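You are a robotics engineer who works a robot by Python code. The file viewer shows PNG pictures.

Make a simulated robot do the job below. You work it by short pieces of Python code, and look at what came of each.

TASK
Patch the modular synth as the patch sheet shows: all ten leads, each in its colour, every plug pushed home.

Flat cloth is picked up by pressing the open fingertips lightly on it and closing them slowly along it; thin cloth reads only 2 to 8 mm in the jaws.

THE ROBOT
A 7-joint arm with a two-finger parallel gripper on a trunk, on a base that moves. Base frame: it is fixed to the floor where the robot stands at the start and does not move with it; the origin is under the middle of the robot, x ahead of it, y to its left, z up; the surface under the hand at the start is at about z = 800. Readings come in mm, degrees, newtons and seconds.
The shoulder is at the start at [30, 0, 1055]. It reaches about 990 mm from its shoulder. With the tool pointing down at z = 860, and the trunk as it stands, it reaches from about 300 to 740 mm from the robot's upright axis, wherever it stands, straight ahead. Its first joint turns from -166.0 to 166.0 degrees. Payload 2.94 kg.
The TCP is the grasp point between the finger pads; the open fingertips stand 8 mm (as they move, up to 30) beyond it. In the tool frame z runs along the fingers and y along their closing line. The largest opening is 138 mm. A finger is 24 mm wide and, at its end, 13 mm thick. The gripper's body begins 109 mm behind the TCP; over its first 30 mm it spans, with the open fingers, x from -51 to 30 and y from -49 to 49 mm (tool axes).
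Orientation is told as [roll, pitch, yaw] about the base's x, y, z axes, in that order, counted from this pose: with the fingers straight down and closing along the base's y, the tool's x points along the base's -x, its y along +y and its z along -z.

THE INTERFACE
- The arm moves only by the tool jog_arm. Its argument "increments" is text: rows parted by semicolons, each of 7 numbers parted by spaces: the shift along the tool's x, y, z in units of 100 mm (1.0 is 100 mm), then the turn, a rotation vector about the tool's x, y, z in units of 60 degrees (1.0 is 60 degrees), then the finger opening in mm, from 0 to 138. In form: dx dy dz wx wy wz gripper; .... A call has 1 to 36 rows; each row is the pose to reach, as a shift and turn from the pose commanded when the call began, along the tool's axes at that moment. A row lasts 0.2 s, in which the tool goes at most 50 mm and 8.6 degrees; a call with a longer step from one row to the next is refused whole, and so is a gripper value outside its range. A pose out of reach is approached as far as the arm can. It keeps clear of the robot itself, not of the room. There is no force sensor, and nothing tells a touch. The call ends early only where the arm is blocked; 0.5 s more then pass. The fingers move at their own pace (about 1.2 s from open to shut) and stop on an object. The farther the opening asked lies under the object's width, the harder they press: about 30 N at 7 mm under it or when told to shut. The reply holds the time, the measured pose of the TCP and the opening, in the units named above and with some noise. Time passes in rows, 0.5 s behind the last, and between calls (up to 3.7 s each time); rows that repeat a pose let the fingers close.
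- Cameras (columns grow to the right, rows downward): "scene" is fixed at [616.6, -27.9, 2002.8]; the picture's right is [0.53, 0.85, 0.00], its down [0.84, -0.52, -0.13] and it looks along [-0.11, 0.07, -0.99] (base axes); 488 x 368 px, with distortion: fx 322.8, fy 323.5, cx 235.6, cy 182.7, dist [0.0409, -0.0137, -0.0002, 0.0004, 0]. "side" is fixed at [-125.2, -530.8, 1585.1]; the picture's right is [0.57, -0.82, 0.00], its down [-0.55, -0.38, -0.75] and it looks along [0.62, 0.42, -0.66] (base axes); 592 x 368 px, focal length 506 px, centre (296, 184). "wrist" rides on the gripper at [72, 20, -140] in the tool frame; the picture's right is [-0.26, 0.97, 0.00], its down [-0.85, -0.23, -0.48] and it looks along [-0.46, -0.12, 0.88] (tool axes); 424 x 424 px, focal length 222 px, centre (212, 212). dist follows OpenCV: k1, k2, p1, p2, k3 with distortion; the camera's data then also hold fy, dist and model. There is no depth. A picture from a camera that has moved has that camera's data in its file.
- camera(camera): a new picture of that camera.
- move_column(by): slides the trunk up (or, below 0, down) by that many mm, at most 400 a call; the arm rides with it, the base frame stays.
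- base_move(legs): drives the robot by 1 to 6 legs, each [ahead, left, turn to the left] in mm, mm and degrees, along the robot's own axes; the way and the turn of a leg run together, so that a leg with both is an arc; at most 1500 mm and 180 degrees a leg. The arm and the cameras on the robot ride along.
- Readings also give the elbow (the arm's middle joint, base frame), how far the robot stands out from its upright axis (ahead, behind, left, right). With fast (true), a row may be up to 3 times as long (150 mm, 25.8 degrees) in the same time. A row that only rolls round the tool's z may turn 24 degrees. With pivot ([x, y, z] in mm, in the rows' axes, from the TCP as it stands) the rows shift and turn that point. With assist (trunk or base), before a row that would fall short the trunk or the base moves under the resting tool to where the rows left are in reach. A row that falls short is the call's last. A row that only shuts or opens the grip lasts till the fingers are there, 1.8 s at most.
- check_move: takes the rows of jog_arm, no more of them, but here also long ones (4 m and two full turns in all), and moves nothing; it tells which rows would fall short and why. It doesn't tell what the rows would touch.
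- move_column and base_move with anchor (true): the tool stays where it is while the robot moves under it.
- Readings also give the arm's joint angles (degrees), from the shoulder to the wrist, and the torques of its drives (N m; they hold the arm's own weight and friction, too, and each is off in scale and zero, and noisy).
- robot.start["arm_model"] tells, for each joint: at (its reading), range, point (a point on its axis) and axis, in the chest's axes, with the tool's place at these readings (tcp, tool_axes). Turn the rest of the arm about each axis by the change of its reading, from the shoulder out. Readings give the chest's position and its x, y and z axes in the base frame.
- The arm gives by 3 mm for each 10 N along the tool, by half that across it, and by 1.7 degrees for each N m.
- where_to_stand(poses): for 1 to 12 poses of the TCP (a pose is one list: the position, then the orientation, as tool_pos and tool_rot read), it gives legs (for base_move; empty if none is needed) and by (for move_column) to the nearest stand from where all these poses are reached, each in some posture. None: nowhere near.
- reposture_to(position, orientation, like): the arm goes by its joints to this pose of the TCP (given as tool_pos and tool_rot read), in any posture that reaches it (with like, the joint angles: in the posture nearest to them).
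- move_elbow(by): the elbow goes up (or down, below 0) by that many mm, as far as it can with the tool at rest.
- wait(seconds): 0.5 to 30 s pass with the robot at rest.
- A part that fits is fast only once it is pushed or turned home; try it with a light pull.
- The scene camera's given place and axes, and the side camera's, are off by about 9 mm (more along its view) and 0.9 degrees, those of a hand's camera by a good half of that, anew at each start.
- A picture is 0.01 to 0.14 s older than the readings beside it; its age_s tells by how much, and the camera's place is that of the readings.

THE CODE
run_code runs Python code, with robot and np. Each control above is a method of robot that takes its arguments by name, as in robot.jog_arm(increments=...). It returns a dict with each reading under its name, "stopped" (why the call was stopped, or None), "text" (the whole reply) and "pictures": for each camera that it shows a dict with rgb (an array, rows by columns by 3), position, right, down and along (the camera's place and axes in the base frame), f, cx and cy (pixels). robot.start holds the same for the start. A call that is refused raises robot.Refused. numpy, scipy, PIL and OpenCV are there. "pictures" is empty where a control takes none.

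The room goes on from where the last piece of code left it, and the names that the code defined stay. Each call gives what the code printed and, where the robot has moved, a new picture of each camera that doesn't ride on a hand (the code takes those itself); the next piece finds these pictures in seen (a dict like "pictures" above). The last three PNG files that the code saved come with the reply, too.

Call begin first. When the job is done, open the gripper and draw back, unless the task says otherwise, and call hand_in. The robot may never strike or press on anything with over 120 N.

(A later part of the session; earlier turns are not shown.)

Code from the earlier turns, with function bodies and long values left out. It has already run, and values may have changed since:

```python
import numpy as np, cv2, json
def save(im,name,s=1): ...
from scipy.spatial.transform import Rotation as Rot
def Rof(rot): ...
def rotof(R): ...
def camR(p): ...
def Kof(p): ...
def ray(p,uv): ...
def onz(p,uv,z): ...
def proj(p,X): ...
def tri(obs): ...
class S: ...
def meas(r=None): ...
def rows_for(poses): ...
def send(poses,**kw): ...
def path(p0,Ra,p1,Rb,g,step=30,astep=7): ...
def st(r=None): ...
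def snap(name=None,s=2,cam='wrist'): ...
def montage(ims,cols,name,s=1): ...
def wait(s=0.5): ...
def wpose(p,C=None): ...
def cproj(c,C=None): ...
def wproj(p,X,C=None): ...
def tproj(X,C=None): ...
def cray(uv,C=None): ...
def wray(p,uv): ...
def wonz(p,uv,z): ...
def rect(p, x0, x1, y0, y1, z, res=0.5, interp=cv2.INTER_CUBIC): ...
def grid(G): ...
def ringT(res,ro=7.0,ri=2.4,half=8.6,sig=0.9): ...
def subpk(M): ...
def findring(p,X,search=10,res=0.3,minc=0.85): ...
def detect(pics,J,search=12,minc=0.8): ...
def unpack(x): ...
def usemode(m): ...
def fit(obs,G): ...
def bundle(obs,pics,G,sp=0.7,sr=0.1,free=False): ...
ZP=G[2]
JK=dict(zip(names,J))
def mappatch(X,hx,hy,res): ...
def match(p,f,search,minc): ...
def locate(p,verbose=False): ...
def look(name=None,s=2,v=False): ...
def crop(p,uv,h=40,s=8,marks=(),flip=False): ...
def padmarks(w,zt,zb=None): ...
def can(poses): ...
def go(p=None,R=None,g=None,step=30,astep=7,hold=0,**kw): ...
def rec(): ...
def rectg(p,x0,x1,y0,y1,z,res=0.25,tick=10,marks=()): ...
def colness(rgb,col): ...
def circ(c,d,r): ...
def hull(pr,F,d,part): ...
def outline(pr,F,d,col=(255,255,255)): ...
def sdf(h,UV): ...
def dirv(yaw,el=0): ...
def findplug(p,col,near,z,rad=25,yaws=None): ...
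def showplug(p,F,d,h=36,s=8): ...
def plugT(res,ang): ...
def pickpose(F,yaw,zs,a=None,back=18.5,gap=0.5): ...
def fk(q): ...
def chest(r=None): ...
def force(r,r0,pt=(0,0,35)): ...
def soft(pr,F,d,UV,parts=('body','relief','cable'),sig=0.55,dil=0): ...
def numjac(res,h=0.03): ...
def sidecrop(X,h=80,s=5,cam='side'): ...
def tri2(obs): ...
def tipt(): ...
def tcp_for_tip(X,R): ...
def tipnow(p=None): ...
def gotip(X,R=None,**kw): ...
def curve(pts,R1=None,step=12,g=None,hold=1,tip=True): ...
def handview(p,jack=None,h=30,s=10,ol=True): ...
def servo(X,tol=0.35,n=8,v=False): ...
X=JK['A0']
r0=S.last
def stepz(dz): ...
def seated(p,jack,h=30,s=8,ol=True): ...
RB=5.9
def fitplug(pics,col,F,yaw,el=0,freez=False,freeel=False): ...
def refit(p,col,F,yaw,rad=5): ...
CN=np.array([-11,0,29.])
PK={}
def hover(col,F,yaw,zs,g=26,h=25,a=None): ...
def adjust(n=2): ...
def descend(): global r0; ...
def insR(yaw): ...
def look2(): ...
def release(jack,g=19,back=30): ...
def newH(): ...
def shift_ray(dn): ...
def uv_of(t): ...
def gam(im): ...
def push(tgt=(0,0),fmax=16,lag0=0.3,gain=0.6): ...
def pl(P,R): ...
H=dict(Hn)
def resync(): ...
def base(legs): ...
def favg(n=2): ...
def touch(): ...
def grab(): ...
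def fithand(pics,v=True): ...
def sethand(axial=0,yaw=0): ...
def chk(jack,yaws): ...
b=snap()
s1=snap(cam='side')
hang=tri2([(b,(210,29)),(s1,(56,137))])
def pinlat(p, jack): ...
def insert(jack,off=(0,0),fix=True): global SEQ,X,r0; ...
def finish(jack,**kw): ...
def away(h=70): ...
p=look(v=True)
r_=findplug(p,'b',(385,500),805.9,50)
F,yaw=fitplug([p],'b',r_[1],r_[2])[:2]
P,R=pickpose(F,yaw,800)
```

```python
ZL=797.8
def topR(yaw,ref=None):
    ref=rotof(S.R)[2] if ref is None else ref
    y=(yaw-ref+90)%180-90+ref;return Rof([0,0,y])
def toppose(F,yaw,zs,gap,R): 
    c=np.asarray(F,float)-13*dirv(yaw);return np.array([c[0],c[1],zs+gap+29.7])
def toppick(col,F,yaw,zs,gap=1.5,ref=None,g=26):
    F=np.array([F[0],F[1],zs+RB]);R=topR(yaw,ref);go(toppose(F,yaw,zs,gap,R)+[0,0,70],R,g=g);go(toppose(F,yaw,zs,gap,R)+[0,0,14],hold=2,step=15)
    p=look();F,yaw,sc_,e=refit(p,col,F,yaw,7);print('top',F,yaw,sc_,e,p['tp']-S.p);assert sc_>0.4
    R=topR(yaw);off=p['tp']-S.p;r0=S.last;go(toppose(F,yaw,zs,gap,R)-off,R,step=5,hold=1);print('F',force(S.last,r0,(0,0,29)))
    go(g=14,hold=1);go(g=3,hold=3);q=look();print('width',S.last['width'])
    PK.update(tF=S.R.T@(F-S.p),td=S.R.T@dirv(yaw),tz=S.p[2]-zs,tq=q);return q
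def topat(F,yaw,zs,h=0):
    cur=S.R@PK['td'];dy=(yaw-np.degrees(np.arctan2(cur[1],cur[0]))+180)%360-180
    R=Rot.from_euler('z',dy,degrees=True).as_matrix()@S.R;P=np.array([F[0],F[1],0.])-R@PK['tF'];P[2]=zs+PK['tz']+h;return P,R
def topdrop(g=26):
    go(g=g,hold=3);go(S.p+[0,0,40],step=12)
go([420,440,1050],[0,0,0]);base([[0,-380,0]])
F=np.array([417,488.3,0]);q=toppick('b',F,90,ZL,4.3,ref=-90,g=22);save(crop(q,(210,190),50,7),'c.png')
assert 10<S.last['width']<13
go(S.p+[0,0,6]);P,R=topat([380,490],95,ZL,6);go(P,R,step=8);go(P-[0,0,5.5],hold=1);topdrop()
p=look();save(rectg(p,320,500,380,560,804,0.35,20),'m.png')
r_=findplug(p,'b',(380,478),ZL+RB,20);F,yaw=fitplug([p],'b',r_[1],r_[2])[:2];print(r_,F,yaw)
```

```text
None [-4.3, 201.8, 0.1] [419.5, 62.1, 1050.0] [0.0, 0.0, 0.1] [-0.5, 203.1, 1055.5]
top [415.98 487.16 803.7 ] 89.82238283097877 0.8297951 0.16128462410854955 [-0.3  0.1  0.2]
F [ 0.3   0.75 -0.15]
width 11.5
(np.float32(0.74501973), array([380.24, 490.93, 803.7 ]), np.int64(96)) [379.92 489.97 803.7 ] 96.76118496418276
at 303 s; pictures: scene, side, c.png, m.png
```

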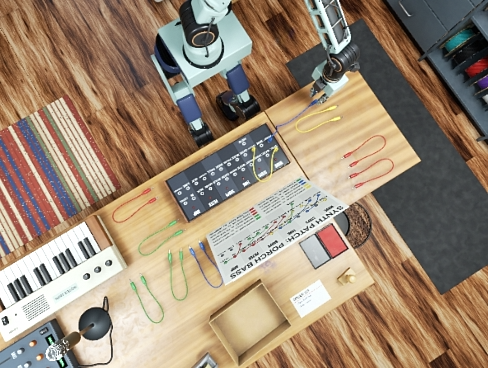

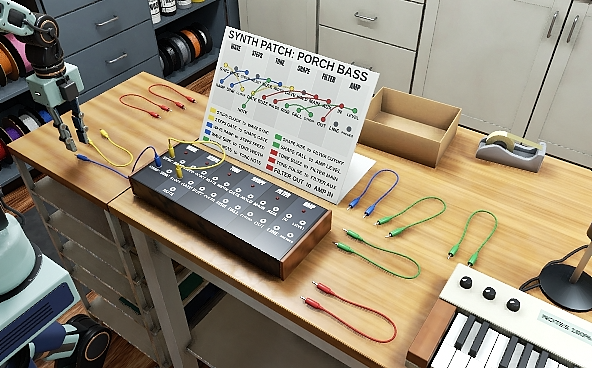

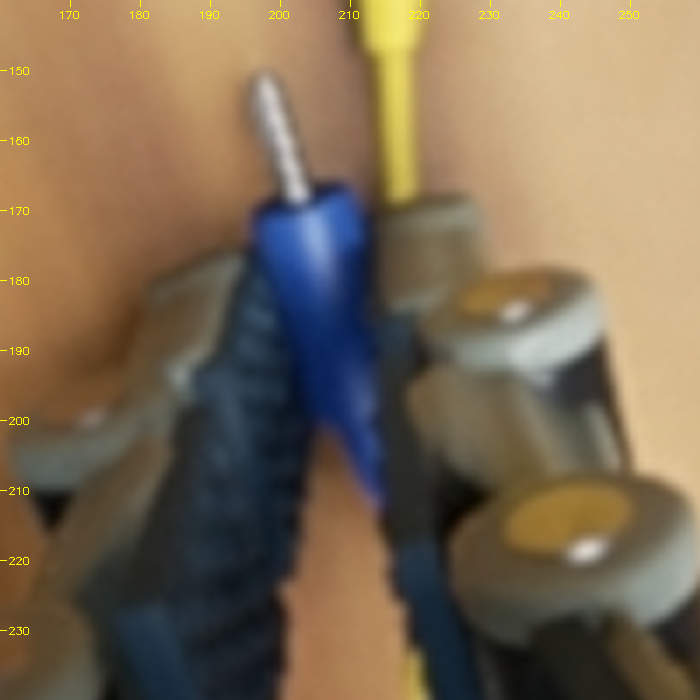

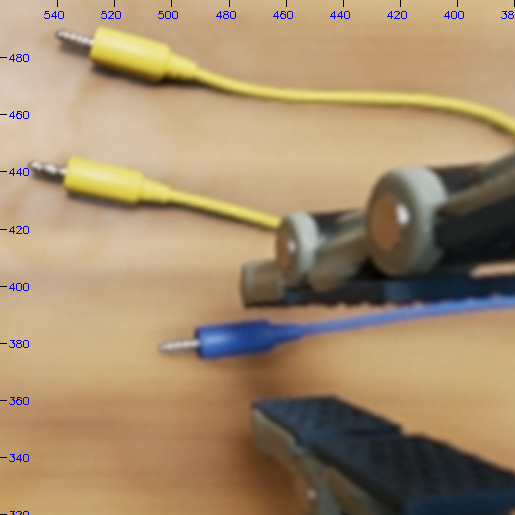

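```python
def grab():
    go(g=14,hold=1);go(g=0,hold=3);p=look();d=PK['dt']*[1,0,1]
    H.clear();H.update(F=PK['Ft']*[1,0,1]+[0,-0.3,0],d=d/np.linalg.norm(d),col=PK['col']);print('width',S.last['width'],'F',force(S.last,r0,CN))
    go(S.p+[0,0,20],step=8);q=look();PK.update(post=p,up=q)
    fithand([p,q]);sethand(0.8 if H['col']=='b' else 0,0.3)
    montage([crop(PK['pre'],(208,188),36,7,outline(tproj,PK['Ft'],PK['dt'],(255,0,255)))]+[crop(x,(208,188),36,7,outline(tproj,H['F'],H['d'],(255,0,255))) for x in(p,q)],3,'c.png')
def pick(col,F,yaw,zs,g=26,up=70):
    P,R=pickpose(F,yaw,zs);ok,t=can([(P+[0,0,up],R,g),(P,R,g)])
    if not ok: raise RuntimeError(t)
    go(P+[0,0,up],R,g=g);hover(col,F,yaw,zs,g=g);descend();grab();st()
go(S.p+[0,0,40]);pick('b',F,yaw,ZL)
chk('A2',(-135,-150,-165))
```

```text
hover [379.06 492.78 803.7 ] yaw 97.7 score 0.80 rms 0.11 None vis-cmd [-1.08 -0.05  1.93]
touch 3: corner-zs 3.13 Ft [ 4.82 -0.93 39.45] dt [0.64 0.   0.77] back 18.2 score 0.70 rms 0.24 F [ 0.33 -0.14  2.46] loc None
width 11.6 F [0.41 0.15 0.24]
hand fit: axial 0.55 yaw -0.16 tip y -0.39 rms 0.82
t 314.7 pos [384.1 459.1 847.7] rot [  0.   50.1 -81.8] w 11.6 | err [-0.57  0.29  1.  ] [0.1  0.01 0.14] | q [-31.1, 37.4, -27.7, 124.8, 81.4, 68.1, 22.9]
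A2 -135 every row is in reach
A2 -150 every row is in reach
A2 -165 every row is in reach
at 315 s; pictures: scene, side, c.png
```

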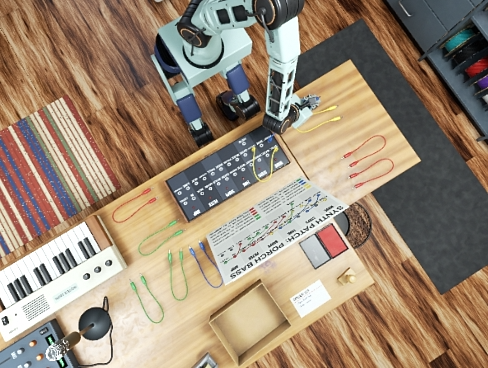

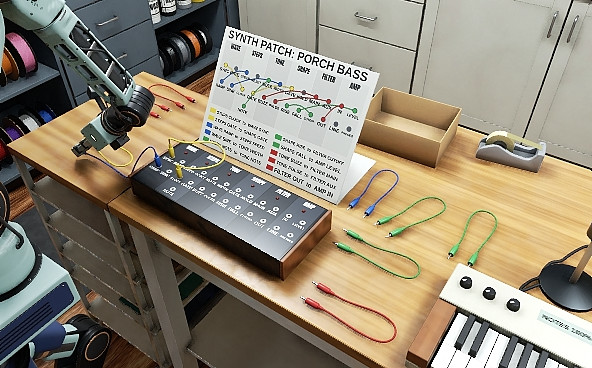

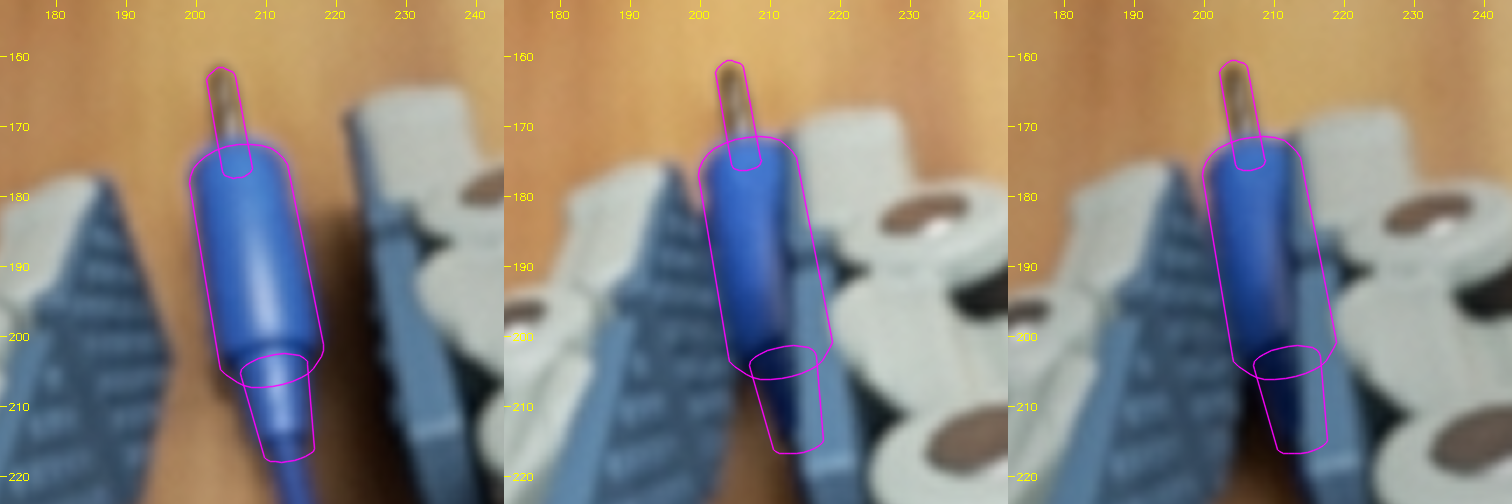

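```python
sethand(0.55,0)
curve([[400,450,900]],Rof([0,25,-90]))
curve([[450,340,975]],Rof([0,-10,-120]))
curve([[480,240,975],[475,190,935],JK['A2']+[0,0,25]],insR(-165));p=look(v=True);st()
save(p['rgb'],'w.png',2);save(handview(p,'A2'),'c.png');save(sidecrop([450,200,900],70,6),'s.png')
```

```text
locate n 27 res 0.08 corr [-0.46 -0.56 -0.3   0.01  0.03 -0.12]
t 324.4 pos [491.1 174.3 931.4] rot [  -0.1  -39.8 -164.8] w 11.6 | err [ 1.15 -1.04  0.57] [ 0.13 -0.17  0.14] | q [-27.2, 61.7, -54.9, 65.0, 24.0, 106.9, 141.7]
at 324 s; pictures: scene, side, w.png, c.png, s.png
```

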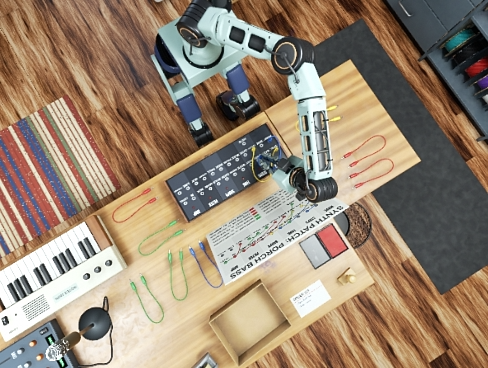

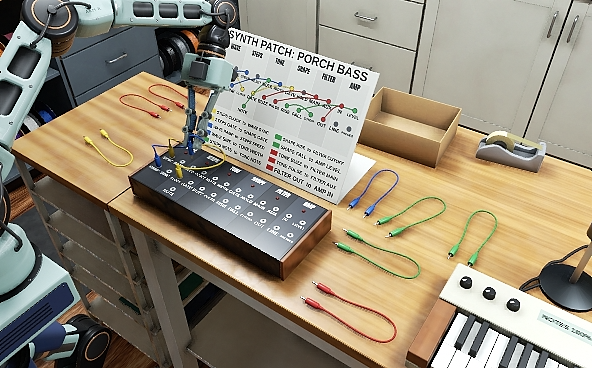

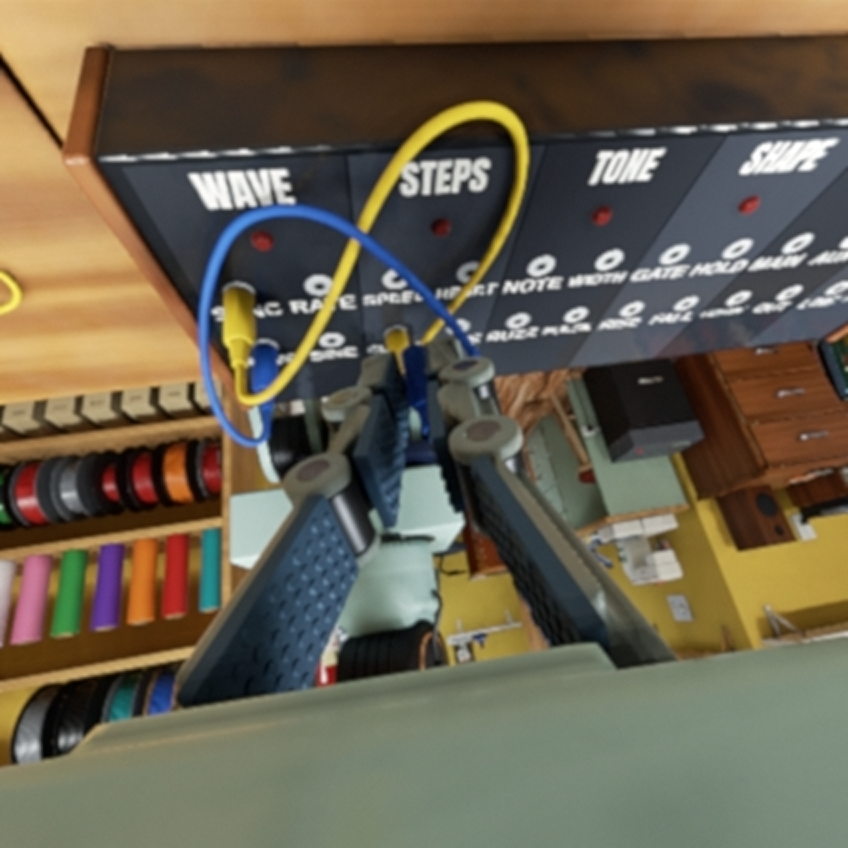

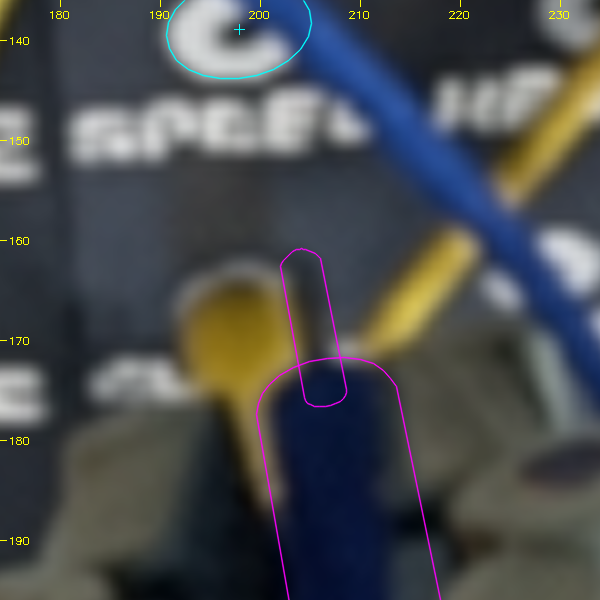

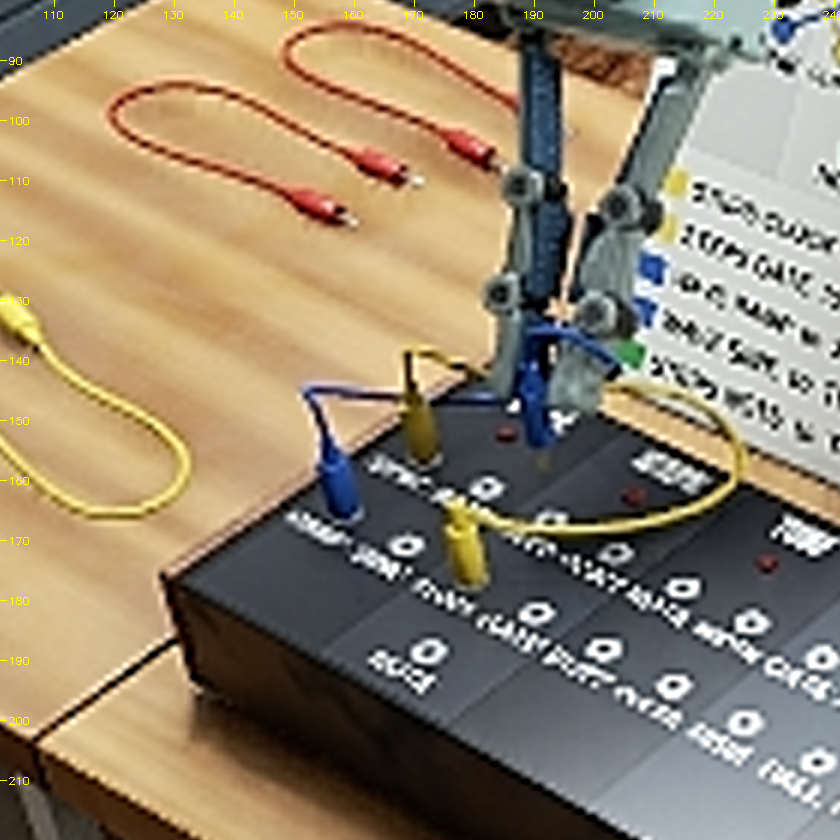

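```python
finish('A2')
```

```text
pin lateral -0.18 dip 85 [-0.12 -0.15  1.26] n 21
entry [[-0.6, 0.8, 0.2, -0.1, -0.3], [0.4, 0.6, -0.8, 0.2, -0.2], [0.2, 0.4, -1.2, 1.0, 0.4], [-0.1, 0.3, -1.9, 1.6, 0.7], [0.1, 0.2, -2.5, 2.3, 1.0], [0.0, 0.2, -3.6, 3.6, 0.9]]
u -0.2 -0.2 0.0 0.0 0.0 -0.1 -0.1 -0.1 -0.0 -0.1 0.2 0.2 0.2 0.3 0.4
v 0.2 0.2 0.2 0.2 0.2 0.1 0.1 0.1 0.1 0.1 0.1 0.1 0.1 0.1 0.2
depth -4.9 -5.0 -6.2 -6.4 -7.4 -8.2 -8.4 -8.6 -9.3 -11.6 -13.3 -13.4 -13.5 -13.5 -13.6
Fu 0 1 -2 -1 -1 -1 -1 -2 -2 -2 -2 -2 -3 -3 -1
Fz 3 3 4 3 6 6 8 9 10 9 9 8 13 15 21
last [  0.44   0.17 -13.59  -1.24  -2.92  21.29   5.98] w 11.6 OK
after release F [-0.08 -0.35 -0.11]
at 339 s; pictures: scene, side, c.png, w.png
```

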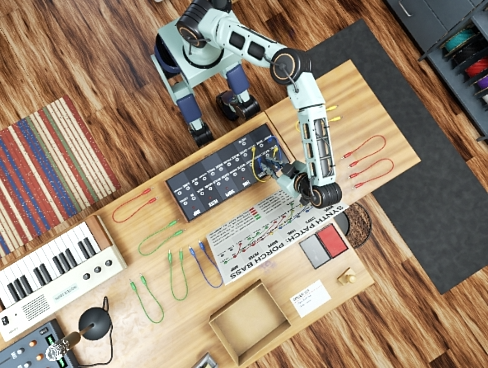

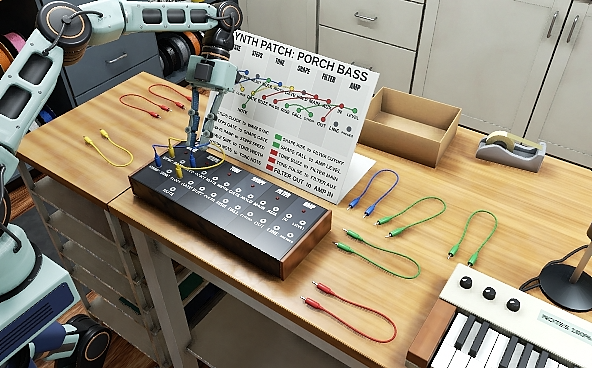

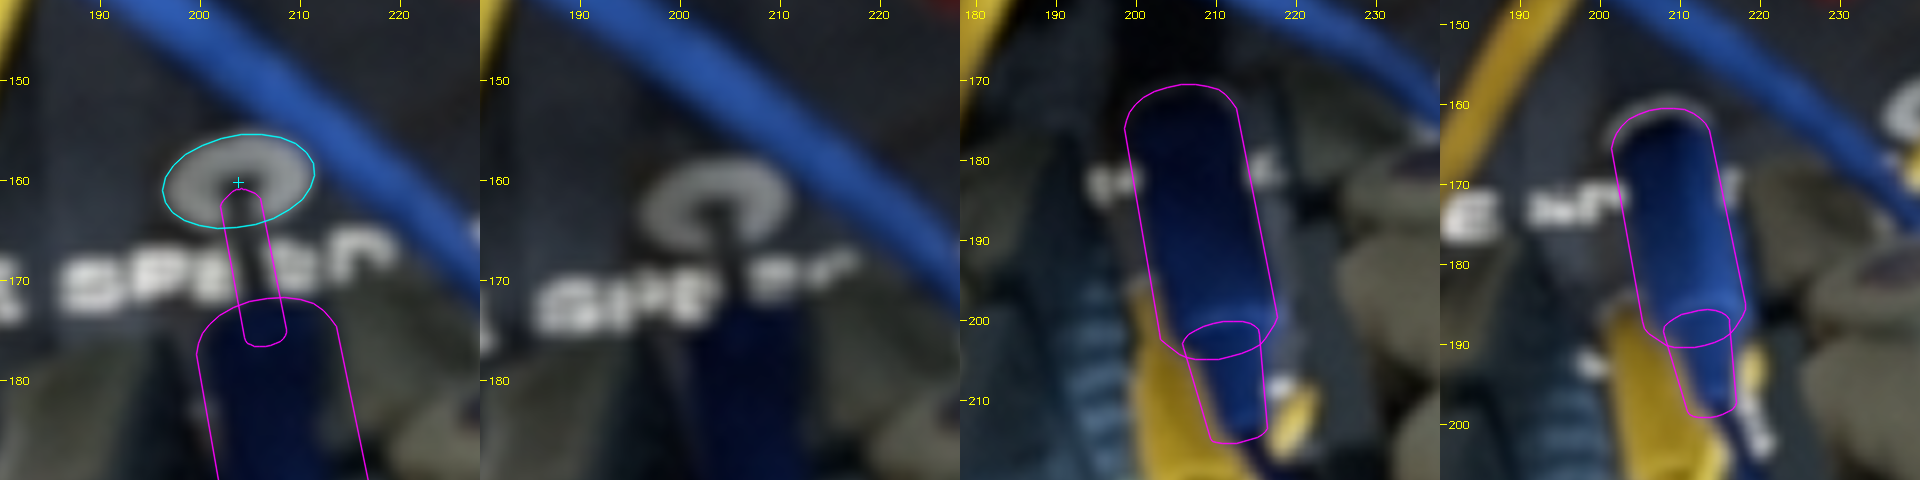

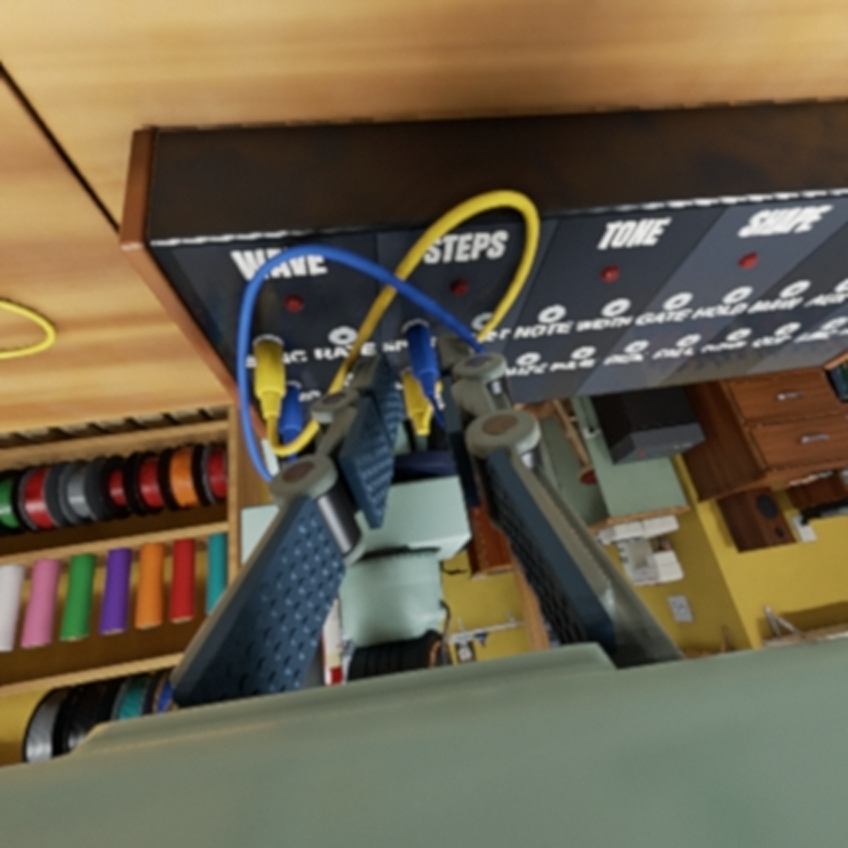

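```python
go(S.p-S.R[:,2]*12+[0,0,15],step=8);go(S.p+[0,0,70],step=15);print(force(S.last,r0,tipt()))
go([470,180,1040],[0,-10,-90],g=138);go([440,170,1020],[0,10,0],hold=2);p=look(v=True)
save(rectg(p,330,580,-60,340,ZP+4,0.4,20),'m.png')
go([440,170,1060],[0,0,0]);base([[0,-230,0]])
go([600,-290,930],[0,5,0],hold=2);b=look(v=True);save(rectg(b,480,800,-520,-130,804,0.4,20),'m2.png')
for col,n in(('b',(619,-216)),('b',(619,-176)),('g',(605,-255)),('g',(589,-291)),('g',(614,-417)),('g',(610,-454))):
    r_=findplug(b,col,n,805.9,12);print(col,r_[0],fitplug([b],col,r_[1],r_[2])[:2])
```

```text
Traceback (most recent call last):
  File "code48", line 1, in <module>
    go(S.p-S.R[:,2]*12+[0,0,15],step=8);go(S.p+[0,0,70],step=15);print(force(S.last,r0,tipt()))
                                        ~~^^^^^^^^^^^^^^^^^^^^^^
  File "code13", line 9, in go
    if not ok: raise RuntimeError(t)
               ^^^^^^^^^^^^^^^^^^^^^
RuntimeError: would fall short: row 1 (row 1: joint 6 at its end (1 is at the shoulder); short by 18.0 mm and 0.0 degrees; the last pose is in reach with the trunk moved by 100.0 mm; with assist the robot looks for a place from which the rows are in reach)
at 341 s; pictures: scene, side
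```

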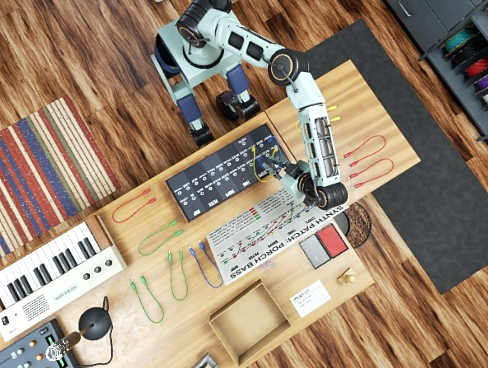

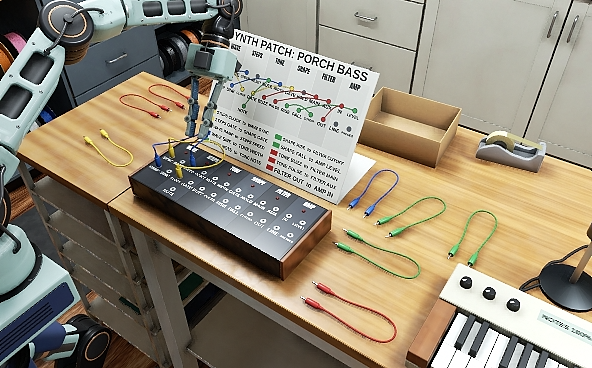

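```python
go(S.p+[-5,0,70],[0,-20,-160],step=12);print(force(S.last,r0,tipt()))
go([470,180,1040],[0,-10,-90],g=138);go([440,170,1020],[0,10,0],hold=2);p=look(v=True)
save(rectg(p,330,580,-60,340,ZP+4,0.4,20),'m.png')
go([440,170,1060],[0,0,0]);base([[0,-230,0]])
go([600,-290,930],[0,5,0],hold=2);b=look(v=True);save(rectg(b,480,800,-520,-130,804,0.4,20),'m2.png')
for col,n in(('b',(619,-216)),('b',(619,-176)),('g',(605,-255)),('g',(589,-291)),('g',(614,-417)),('g',(610,-454))):
    r_=findplug(b,col,n,805.9,12);print(col,r_[0],fitplug([b],col,r_[1],r_[2])[:2])
```

```text
[-1.99 -0.42  0.91]
locate n 50 res 0.10 corr [ 0.29 -0.04 -0.32 -0.02  0.    0.05]
None [-0.8, -24.9, -0.2] [439.4, -66.2, 1058.9] [0.1, 0.0, -0.3] [-0.8, -27.9, 1055.1]
locate: too few 0
b 0.49735618 (array([ 607.41, -209.5 ,  805.9 ]), np.float64(-180.3696386519228))
b 0.18021308 (array([ 606.16, -176.04,  805.9 ]), np.float64(-124.81653127269001))
g 0.7841797 (array([ 598.12, -243.51,  805.9 ]), np.float64(153.875850264887))
g 0.8437902 (array([ 581.28, -280.54,  805.9 ]), np.float64(155.10562203275546))
g 0.7682018 (array([ 600.1 , -405.51,  805.9 ]), np.float64(-182.8162143077249))
g 0.46518233 (array([ 596.66, -445.95,  805.9 ]), np.float64(177.82026639857264))
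at 355 s; pictures: scene, side, m.png, m2.png
```

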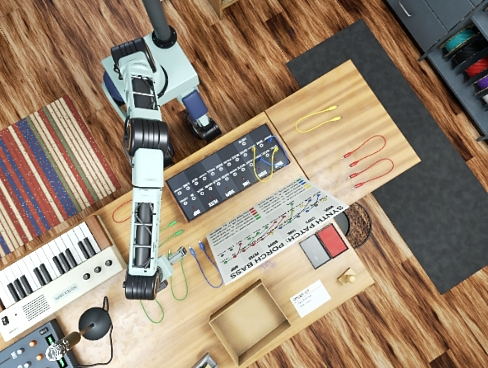

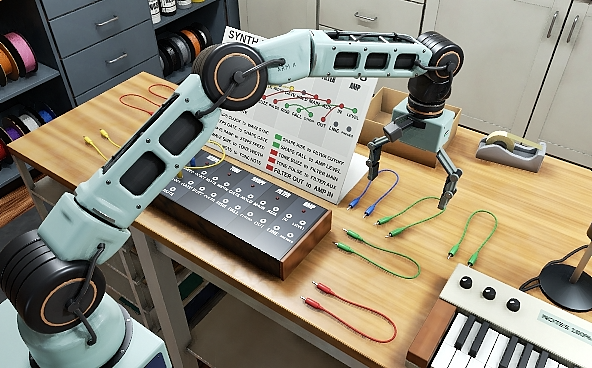

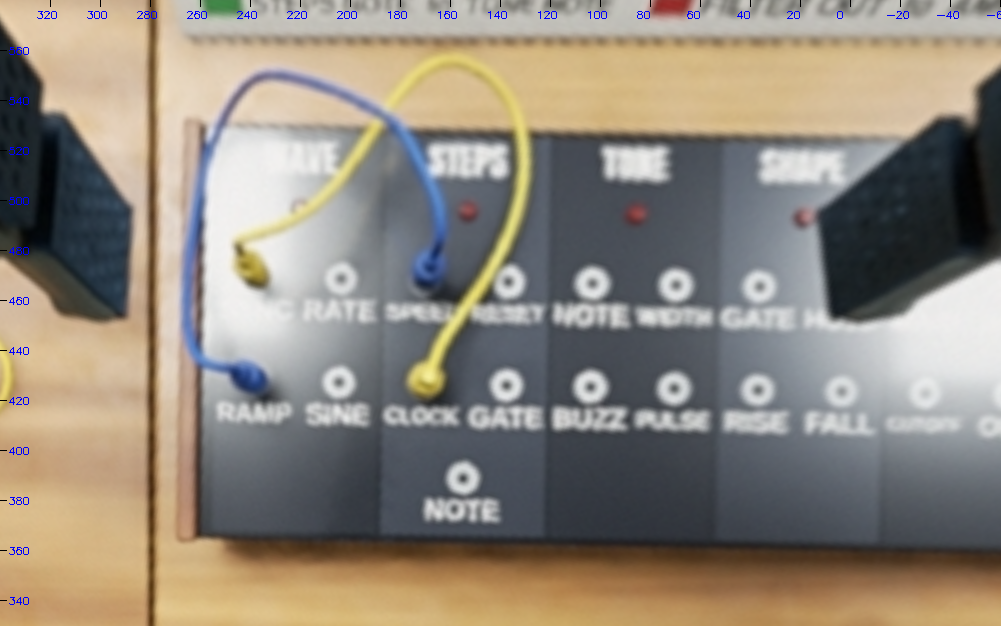

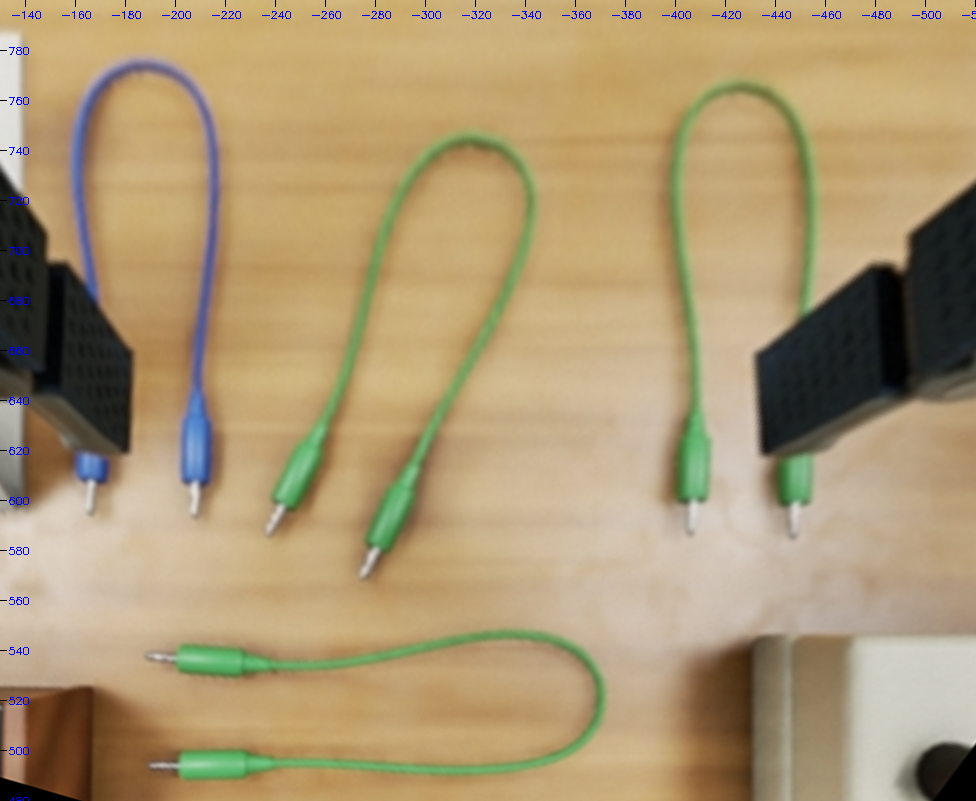

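```python
go(g=26,hold=2)
q=toppick('b',[607.4,-209,0],180,800,1.5,ref=0);assert 10<S.last['width']<13
go(S.p+[0,0,40],step=12)
P,R=topat([560,-240],170,800,150);go(P,R,step=15)
P,R=topat([470,-240],130,800,340);go(P,R,step=15);s1=snap(cam='side')
P,R=topat([450,-200],90,800,335);go(P,R,step=12);wait(3);s2=snap(cam='side');b=snap()
montage([crop(s1,(380,180),140,2),crop(s2,(380,180),140,2),b['rgb']],3,'s.png');st()
```

```text
top [ 609.16 -208.65  805.9 ] 178.584098073026 0.8030361 0.16717146648858322 [-0.4 -1.6 -0.9]
F [ 0.24 -0.   -1.39]
width 11.8
t 374.7 pos [ 453.1 -213.7 1163.8] rot [  0.    0.1 -90.1] w 11.8 | err [ 1.49 -0.34 -3.3 ] [ 0.1 -0.  -0.1] | q [-21.0, 21.4, -62.8, 76.3, 19.1, 93.4, 50.8]
at 375 s; pictures: scene, side, s.png
```

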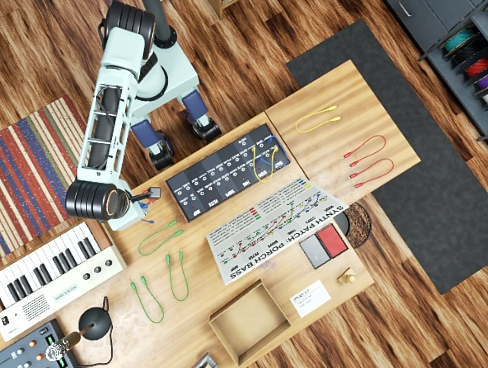

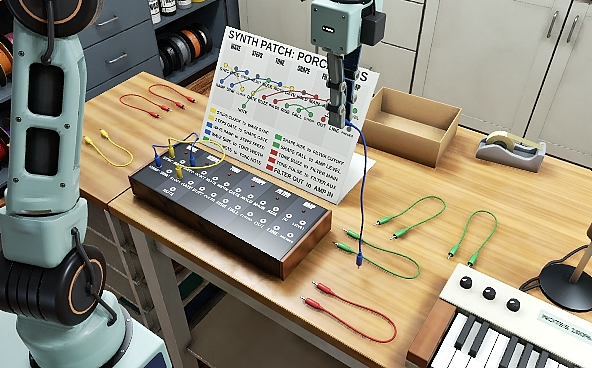

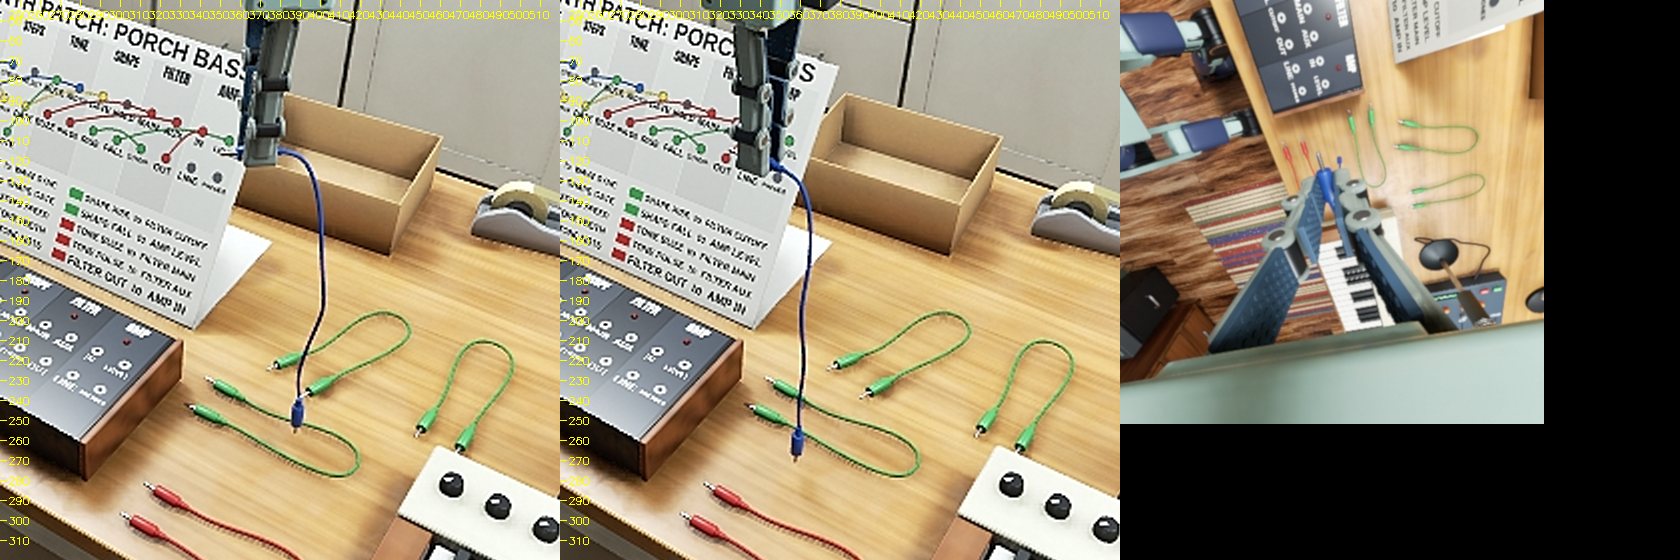

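```python
def toplay(pts,yaw,zs):
    ps=[topat(q[:2],yaw,zs,q[2]) for q in pts];curve([P for P,R in ps],ps[-1][1],tip=False,step=12)
toplay([[450,-180,240],[448,-100,160],[445,-25,70],[445,10,25],[445,10,6]],90,ZP)
p=look(v=True);off=p['tp']-S.p;r0=S.last;go(S.p+[0,0,-5.5-off[2]],hold=1);print(force(S.last,r0,(0,0,29)));topdrop()
p=look(v=True);r_=findplug(p,'b',(445,-3),ZP+RB,15);F,yaw=fitplug([p],'b',r_[1],r_[2])[:2];print(r_,F,yaw)
save(sidecrop([450,-100,860],100,4),'s.png')
pick('b',F,yaw,ZP)
```

```text
locate n 27 res 0.07 corr [0.03 1.54 0.12 0.02 0.04 0.11]
[-0.43  0.16  0.09]
locate n 38 res 0.07 corr [ 0.84  0.91 -0.14  0.    0.03  0.11]
(np.float32(0.62428296), array([452.76,  10.73, 863.87]), np.int64(84)) [453.83  10.14 863.87] 82.76319008901717
hover [453.95   9.95 863.87] yaw 82.7 score 0.69 rms 0.22 42 vis-cmd [ 1.39  0.56 -0.31]
touch 4: corner-zs 1.10 Ft [ 4.37  0.49 38.98] dt [ 0.64 -0.    0.77] back 17.5 score 0.68 rms 0.24 F [0.31 0.71 2.66] loc 40
touch 4: corner-zs 1.12 Ft [ 5.74 -0.61 40.62] dt [0.64 0.01 0.77] back 19.6 score 0.68 rms 0.25 F [0.31 0.81 2.44] loc 39
width 11.5 F [ 0.27  0.66 -0.65]
hand fit: axial 2.53 yaw -1.52 tip y -1.29 rms 2.53
t 403.6 pos [451.7 -24.7 906.3] rot [ -0.1  50.2 -97. ] w 11.5 | err [ 1.25 -0.18  1.32] [ 0.21  0.04 -0.05] | q [-3.4, 37.6, -37.9, 113.1, 65.0, 84.3, 25.6]
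at 404 s; pictures: scene, side, s.png, c.png
```

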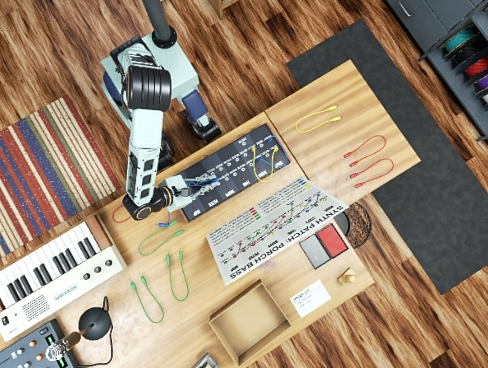

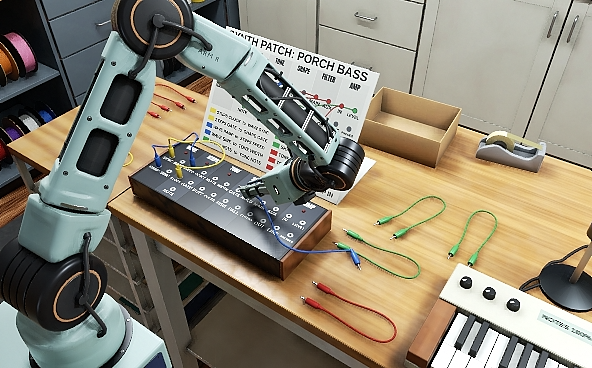

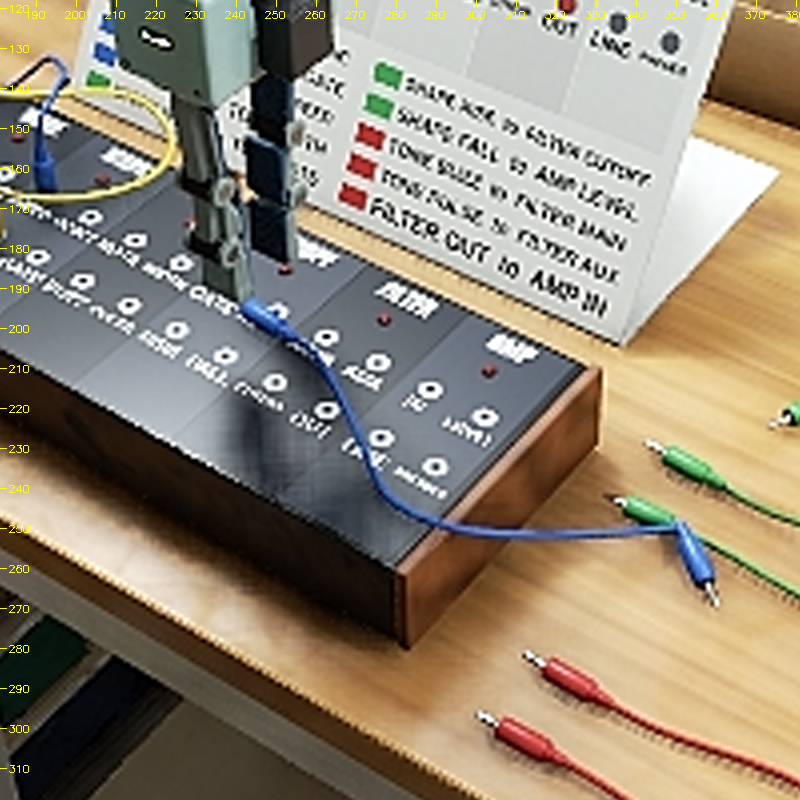

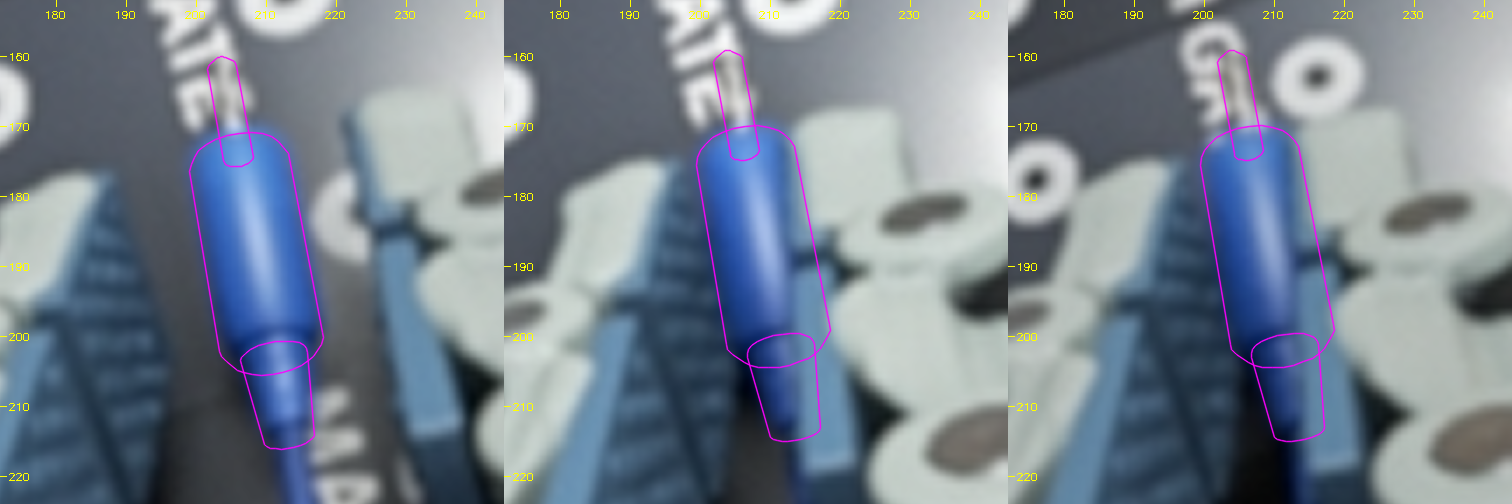

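```python
sethand(0.7,0.3)
R=insR(-90)
curve([[450,-40,950],[440,-120,1060]],Rof([0,0,-90]),step=15)
curve([[410,-100,1140]],R,step=12);wait(4)
def findhang(col):
    b=snap();s=snap(cam='side');t=tipnow();best=None
    cw=cv2.GaussianBlur(colness(b['rgb'],col),(0,0),2.0);cs=cv2.GaussianBlur(colness(s['rgb'],col),(0,0),1.3)
    g=np.stack(np.meshgrid(np.arange(-80,81,2.),np.arange(-80,81,2.),np.arange(-280,-170,3.),indexing='ij'),-1).reshape(-1,3)+t
    def smp(c,uv):
        uv=np.round(uv).astype(int);k=(uv[:,0]>=0)&(uv[:,1]>=0)&(uv[:,0]<c.shape[1])&(uv[:,1]<c.shape[0]);o=np.zeros(len(uv));o[k]=c[uv[k,1],uv[k,0]];return o
    v=smp(cw,wproj(b,g))*smp(cs,proj(s,g));i=v.argmax();print('hang',g[i],g[i]-t,'%.2f'%v[i])
    montage([crop(b,(212,106),106,2,[(wproj(b,g[i]),(255,255,255))]),crop(s,proj(s,t-[0,0,130])[0],106,2,[(proj(s,g[i]),(255,255,255))])],2,'s.png',1.4)
    return g[i]
hang=findhang('b')
```

```text
hang [ 404. -138.  908.] [  -6.  -38. -232.] 0.86
at 414 s; pictures: scene, side, s.png
```

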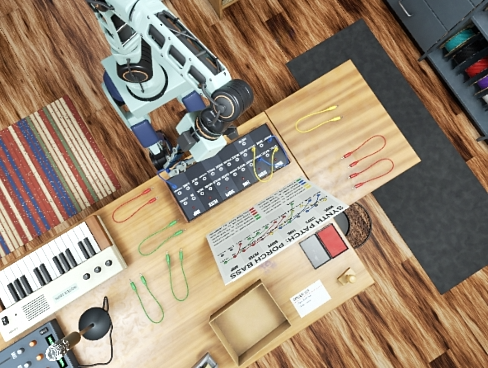

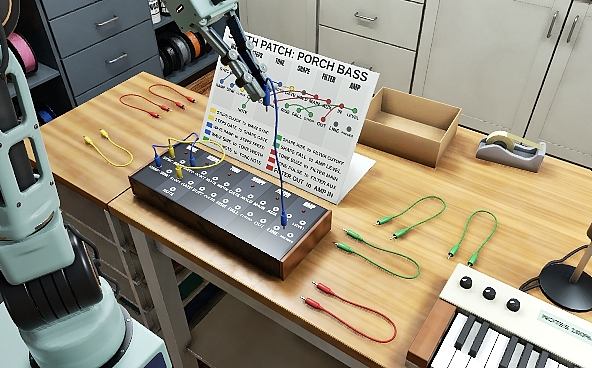

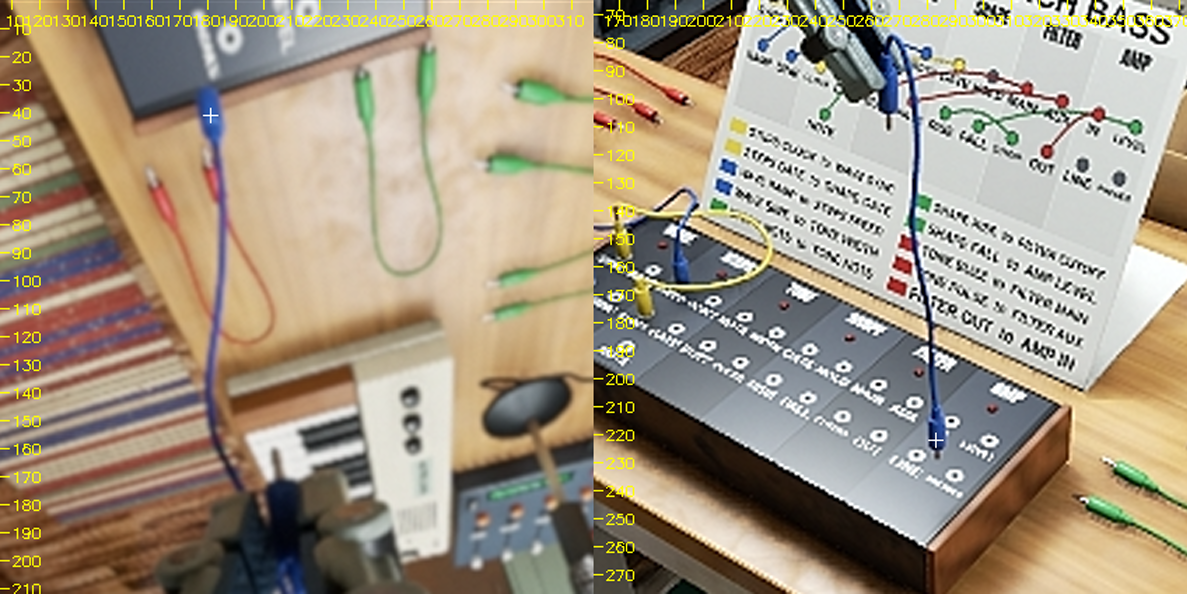

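```python
def lay(Q,zs,jack,hang,R=None,via=(),m=None):
    off=hang-tipnow();X=JK[jack];p0=np.array([Q[0]-off[0],Q[1]-off[1],zs-off[2]+27])
    if m is None: m=(X-[*Q,0])*[1,1,0];m/=np.linalg.norm(m)
    if np.linalg.norm(p0+[0,0,15]-tipnow())>25: curve([p0+[0,0,15]],step=10);wait(3)
    p1=p0+30*m+[0,0,-22];p2=p0+55*m+[0,0,-60];e=X+[0,0,70]-15*m
    curve([p0,p1,p2,*via,e,X+[0,0,22]],R,step=10);p=look(v=True);st()
    save(p['rgb'],'w.png',2);save(gam(handview(p,jack)),'c.png');save(sidecrop(X+[0,-50,20],90,5),'s.png');return p
p=lay((404,-138),ZP,'A5',hang)
```

```text
locate n 25 res 0.08 corr [-0.6   0.08  0.35 -0.03 -0.01 -0.01]
t 420.8 pos [468.   88.4 928.4] rot [ -0.2 -39.8 -90. ] w 11.5 | err [ 0.48 -1.45 -1.12] [ 0.07 -0.15 -0.13] | q [-61.2, 40.9, -39.3, 94.4, -11.6, 71.0, 120.8]
at 421 s; pictures: scene, side, w.png, c.png, s.png
```

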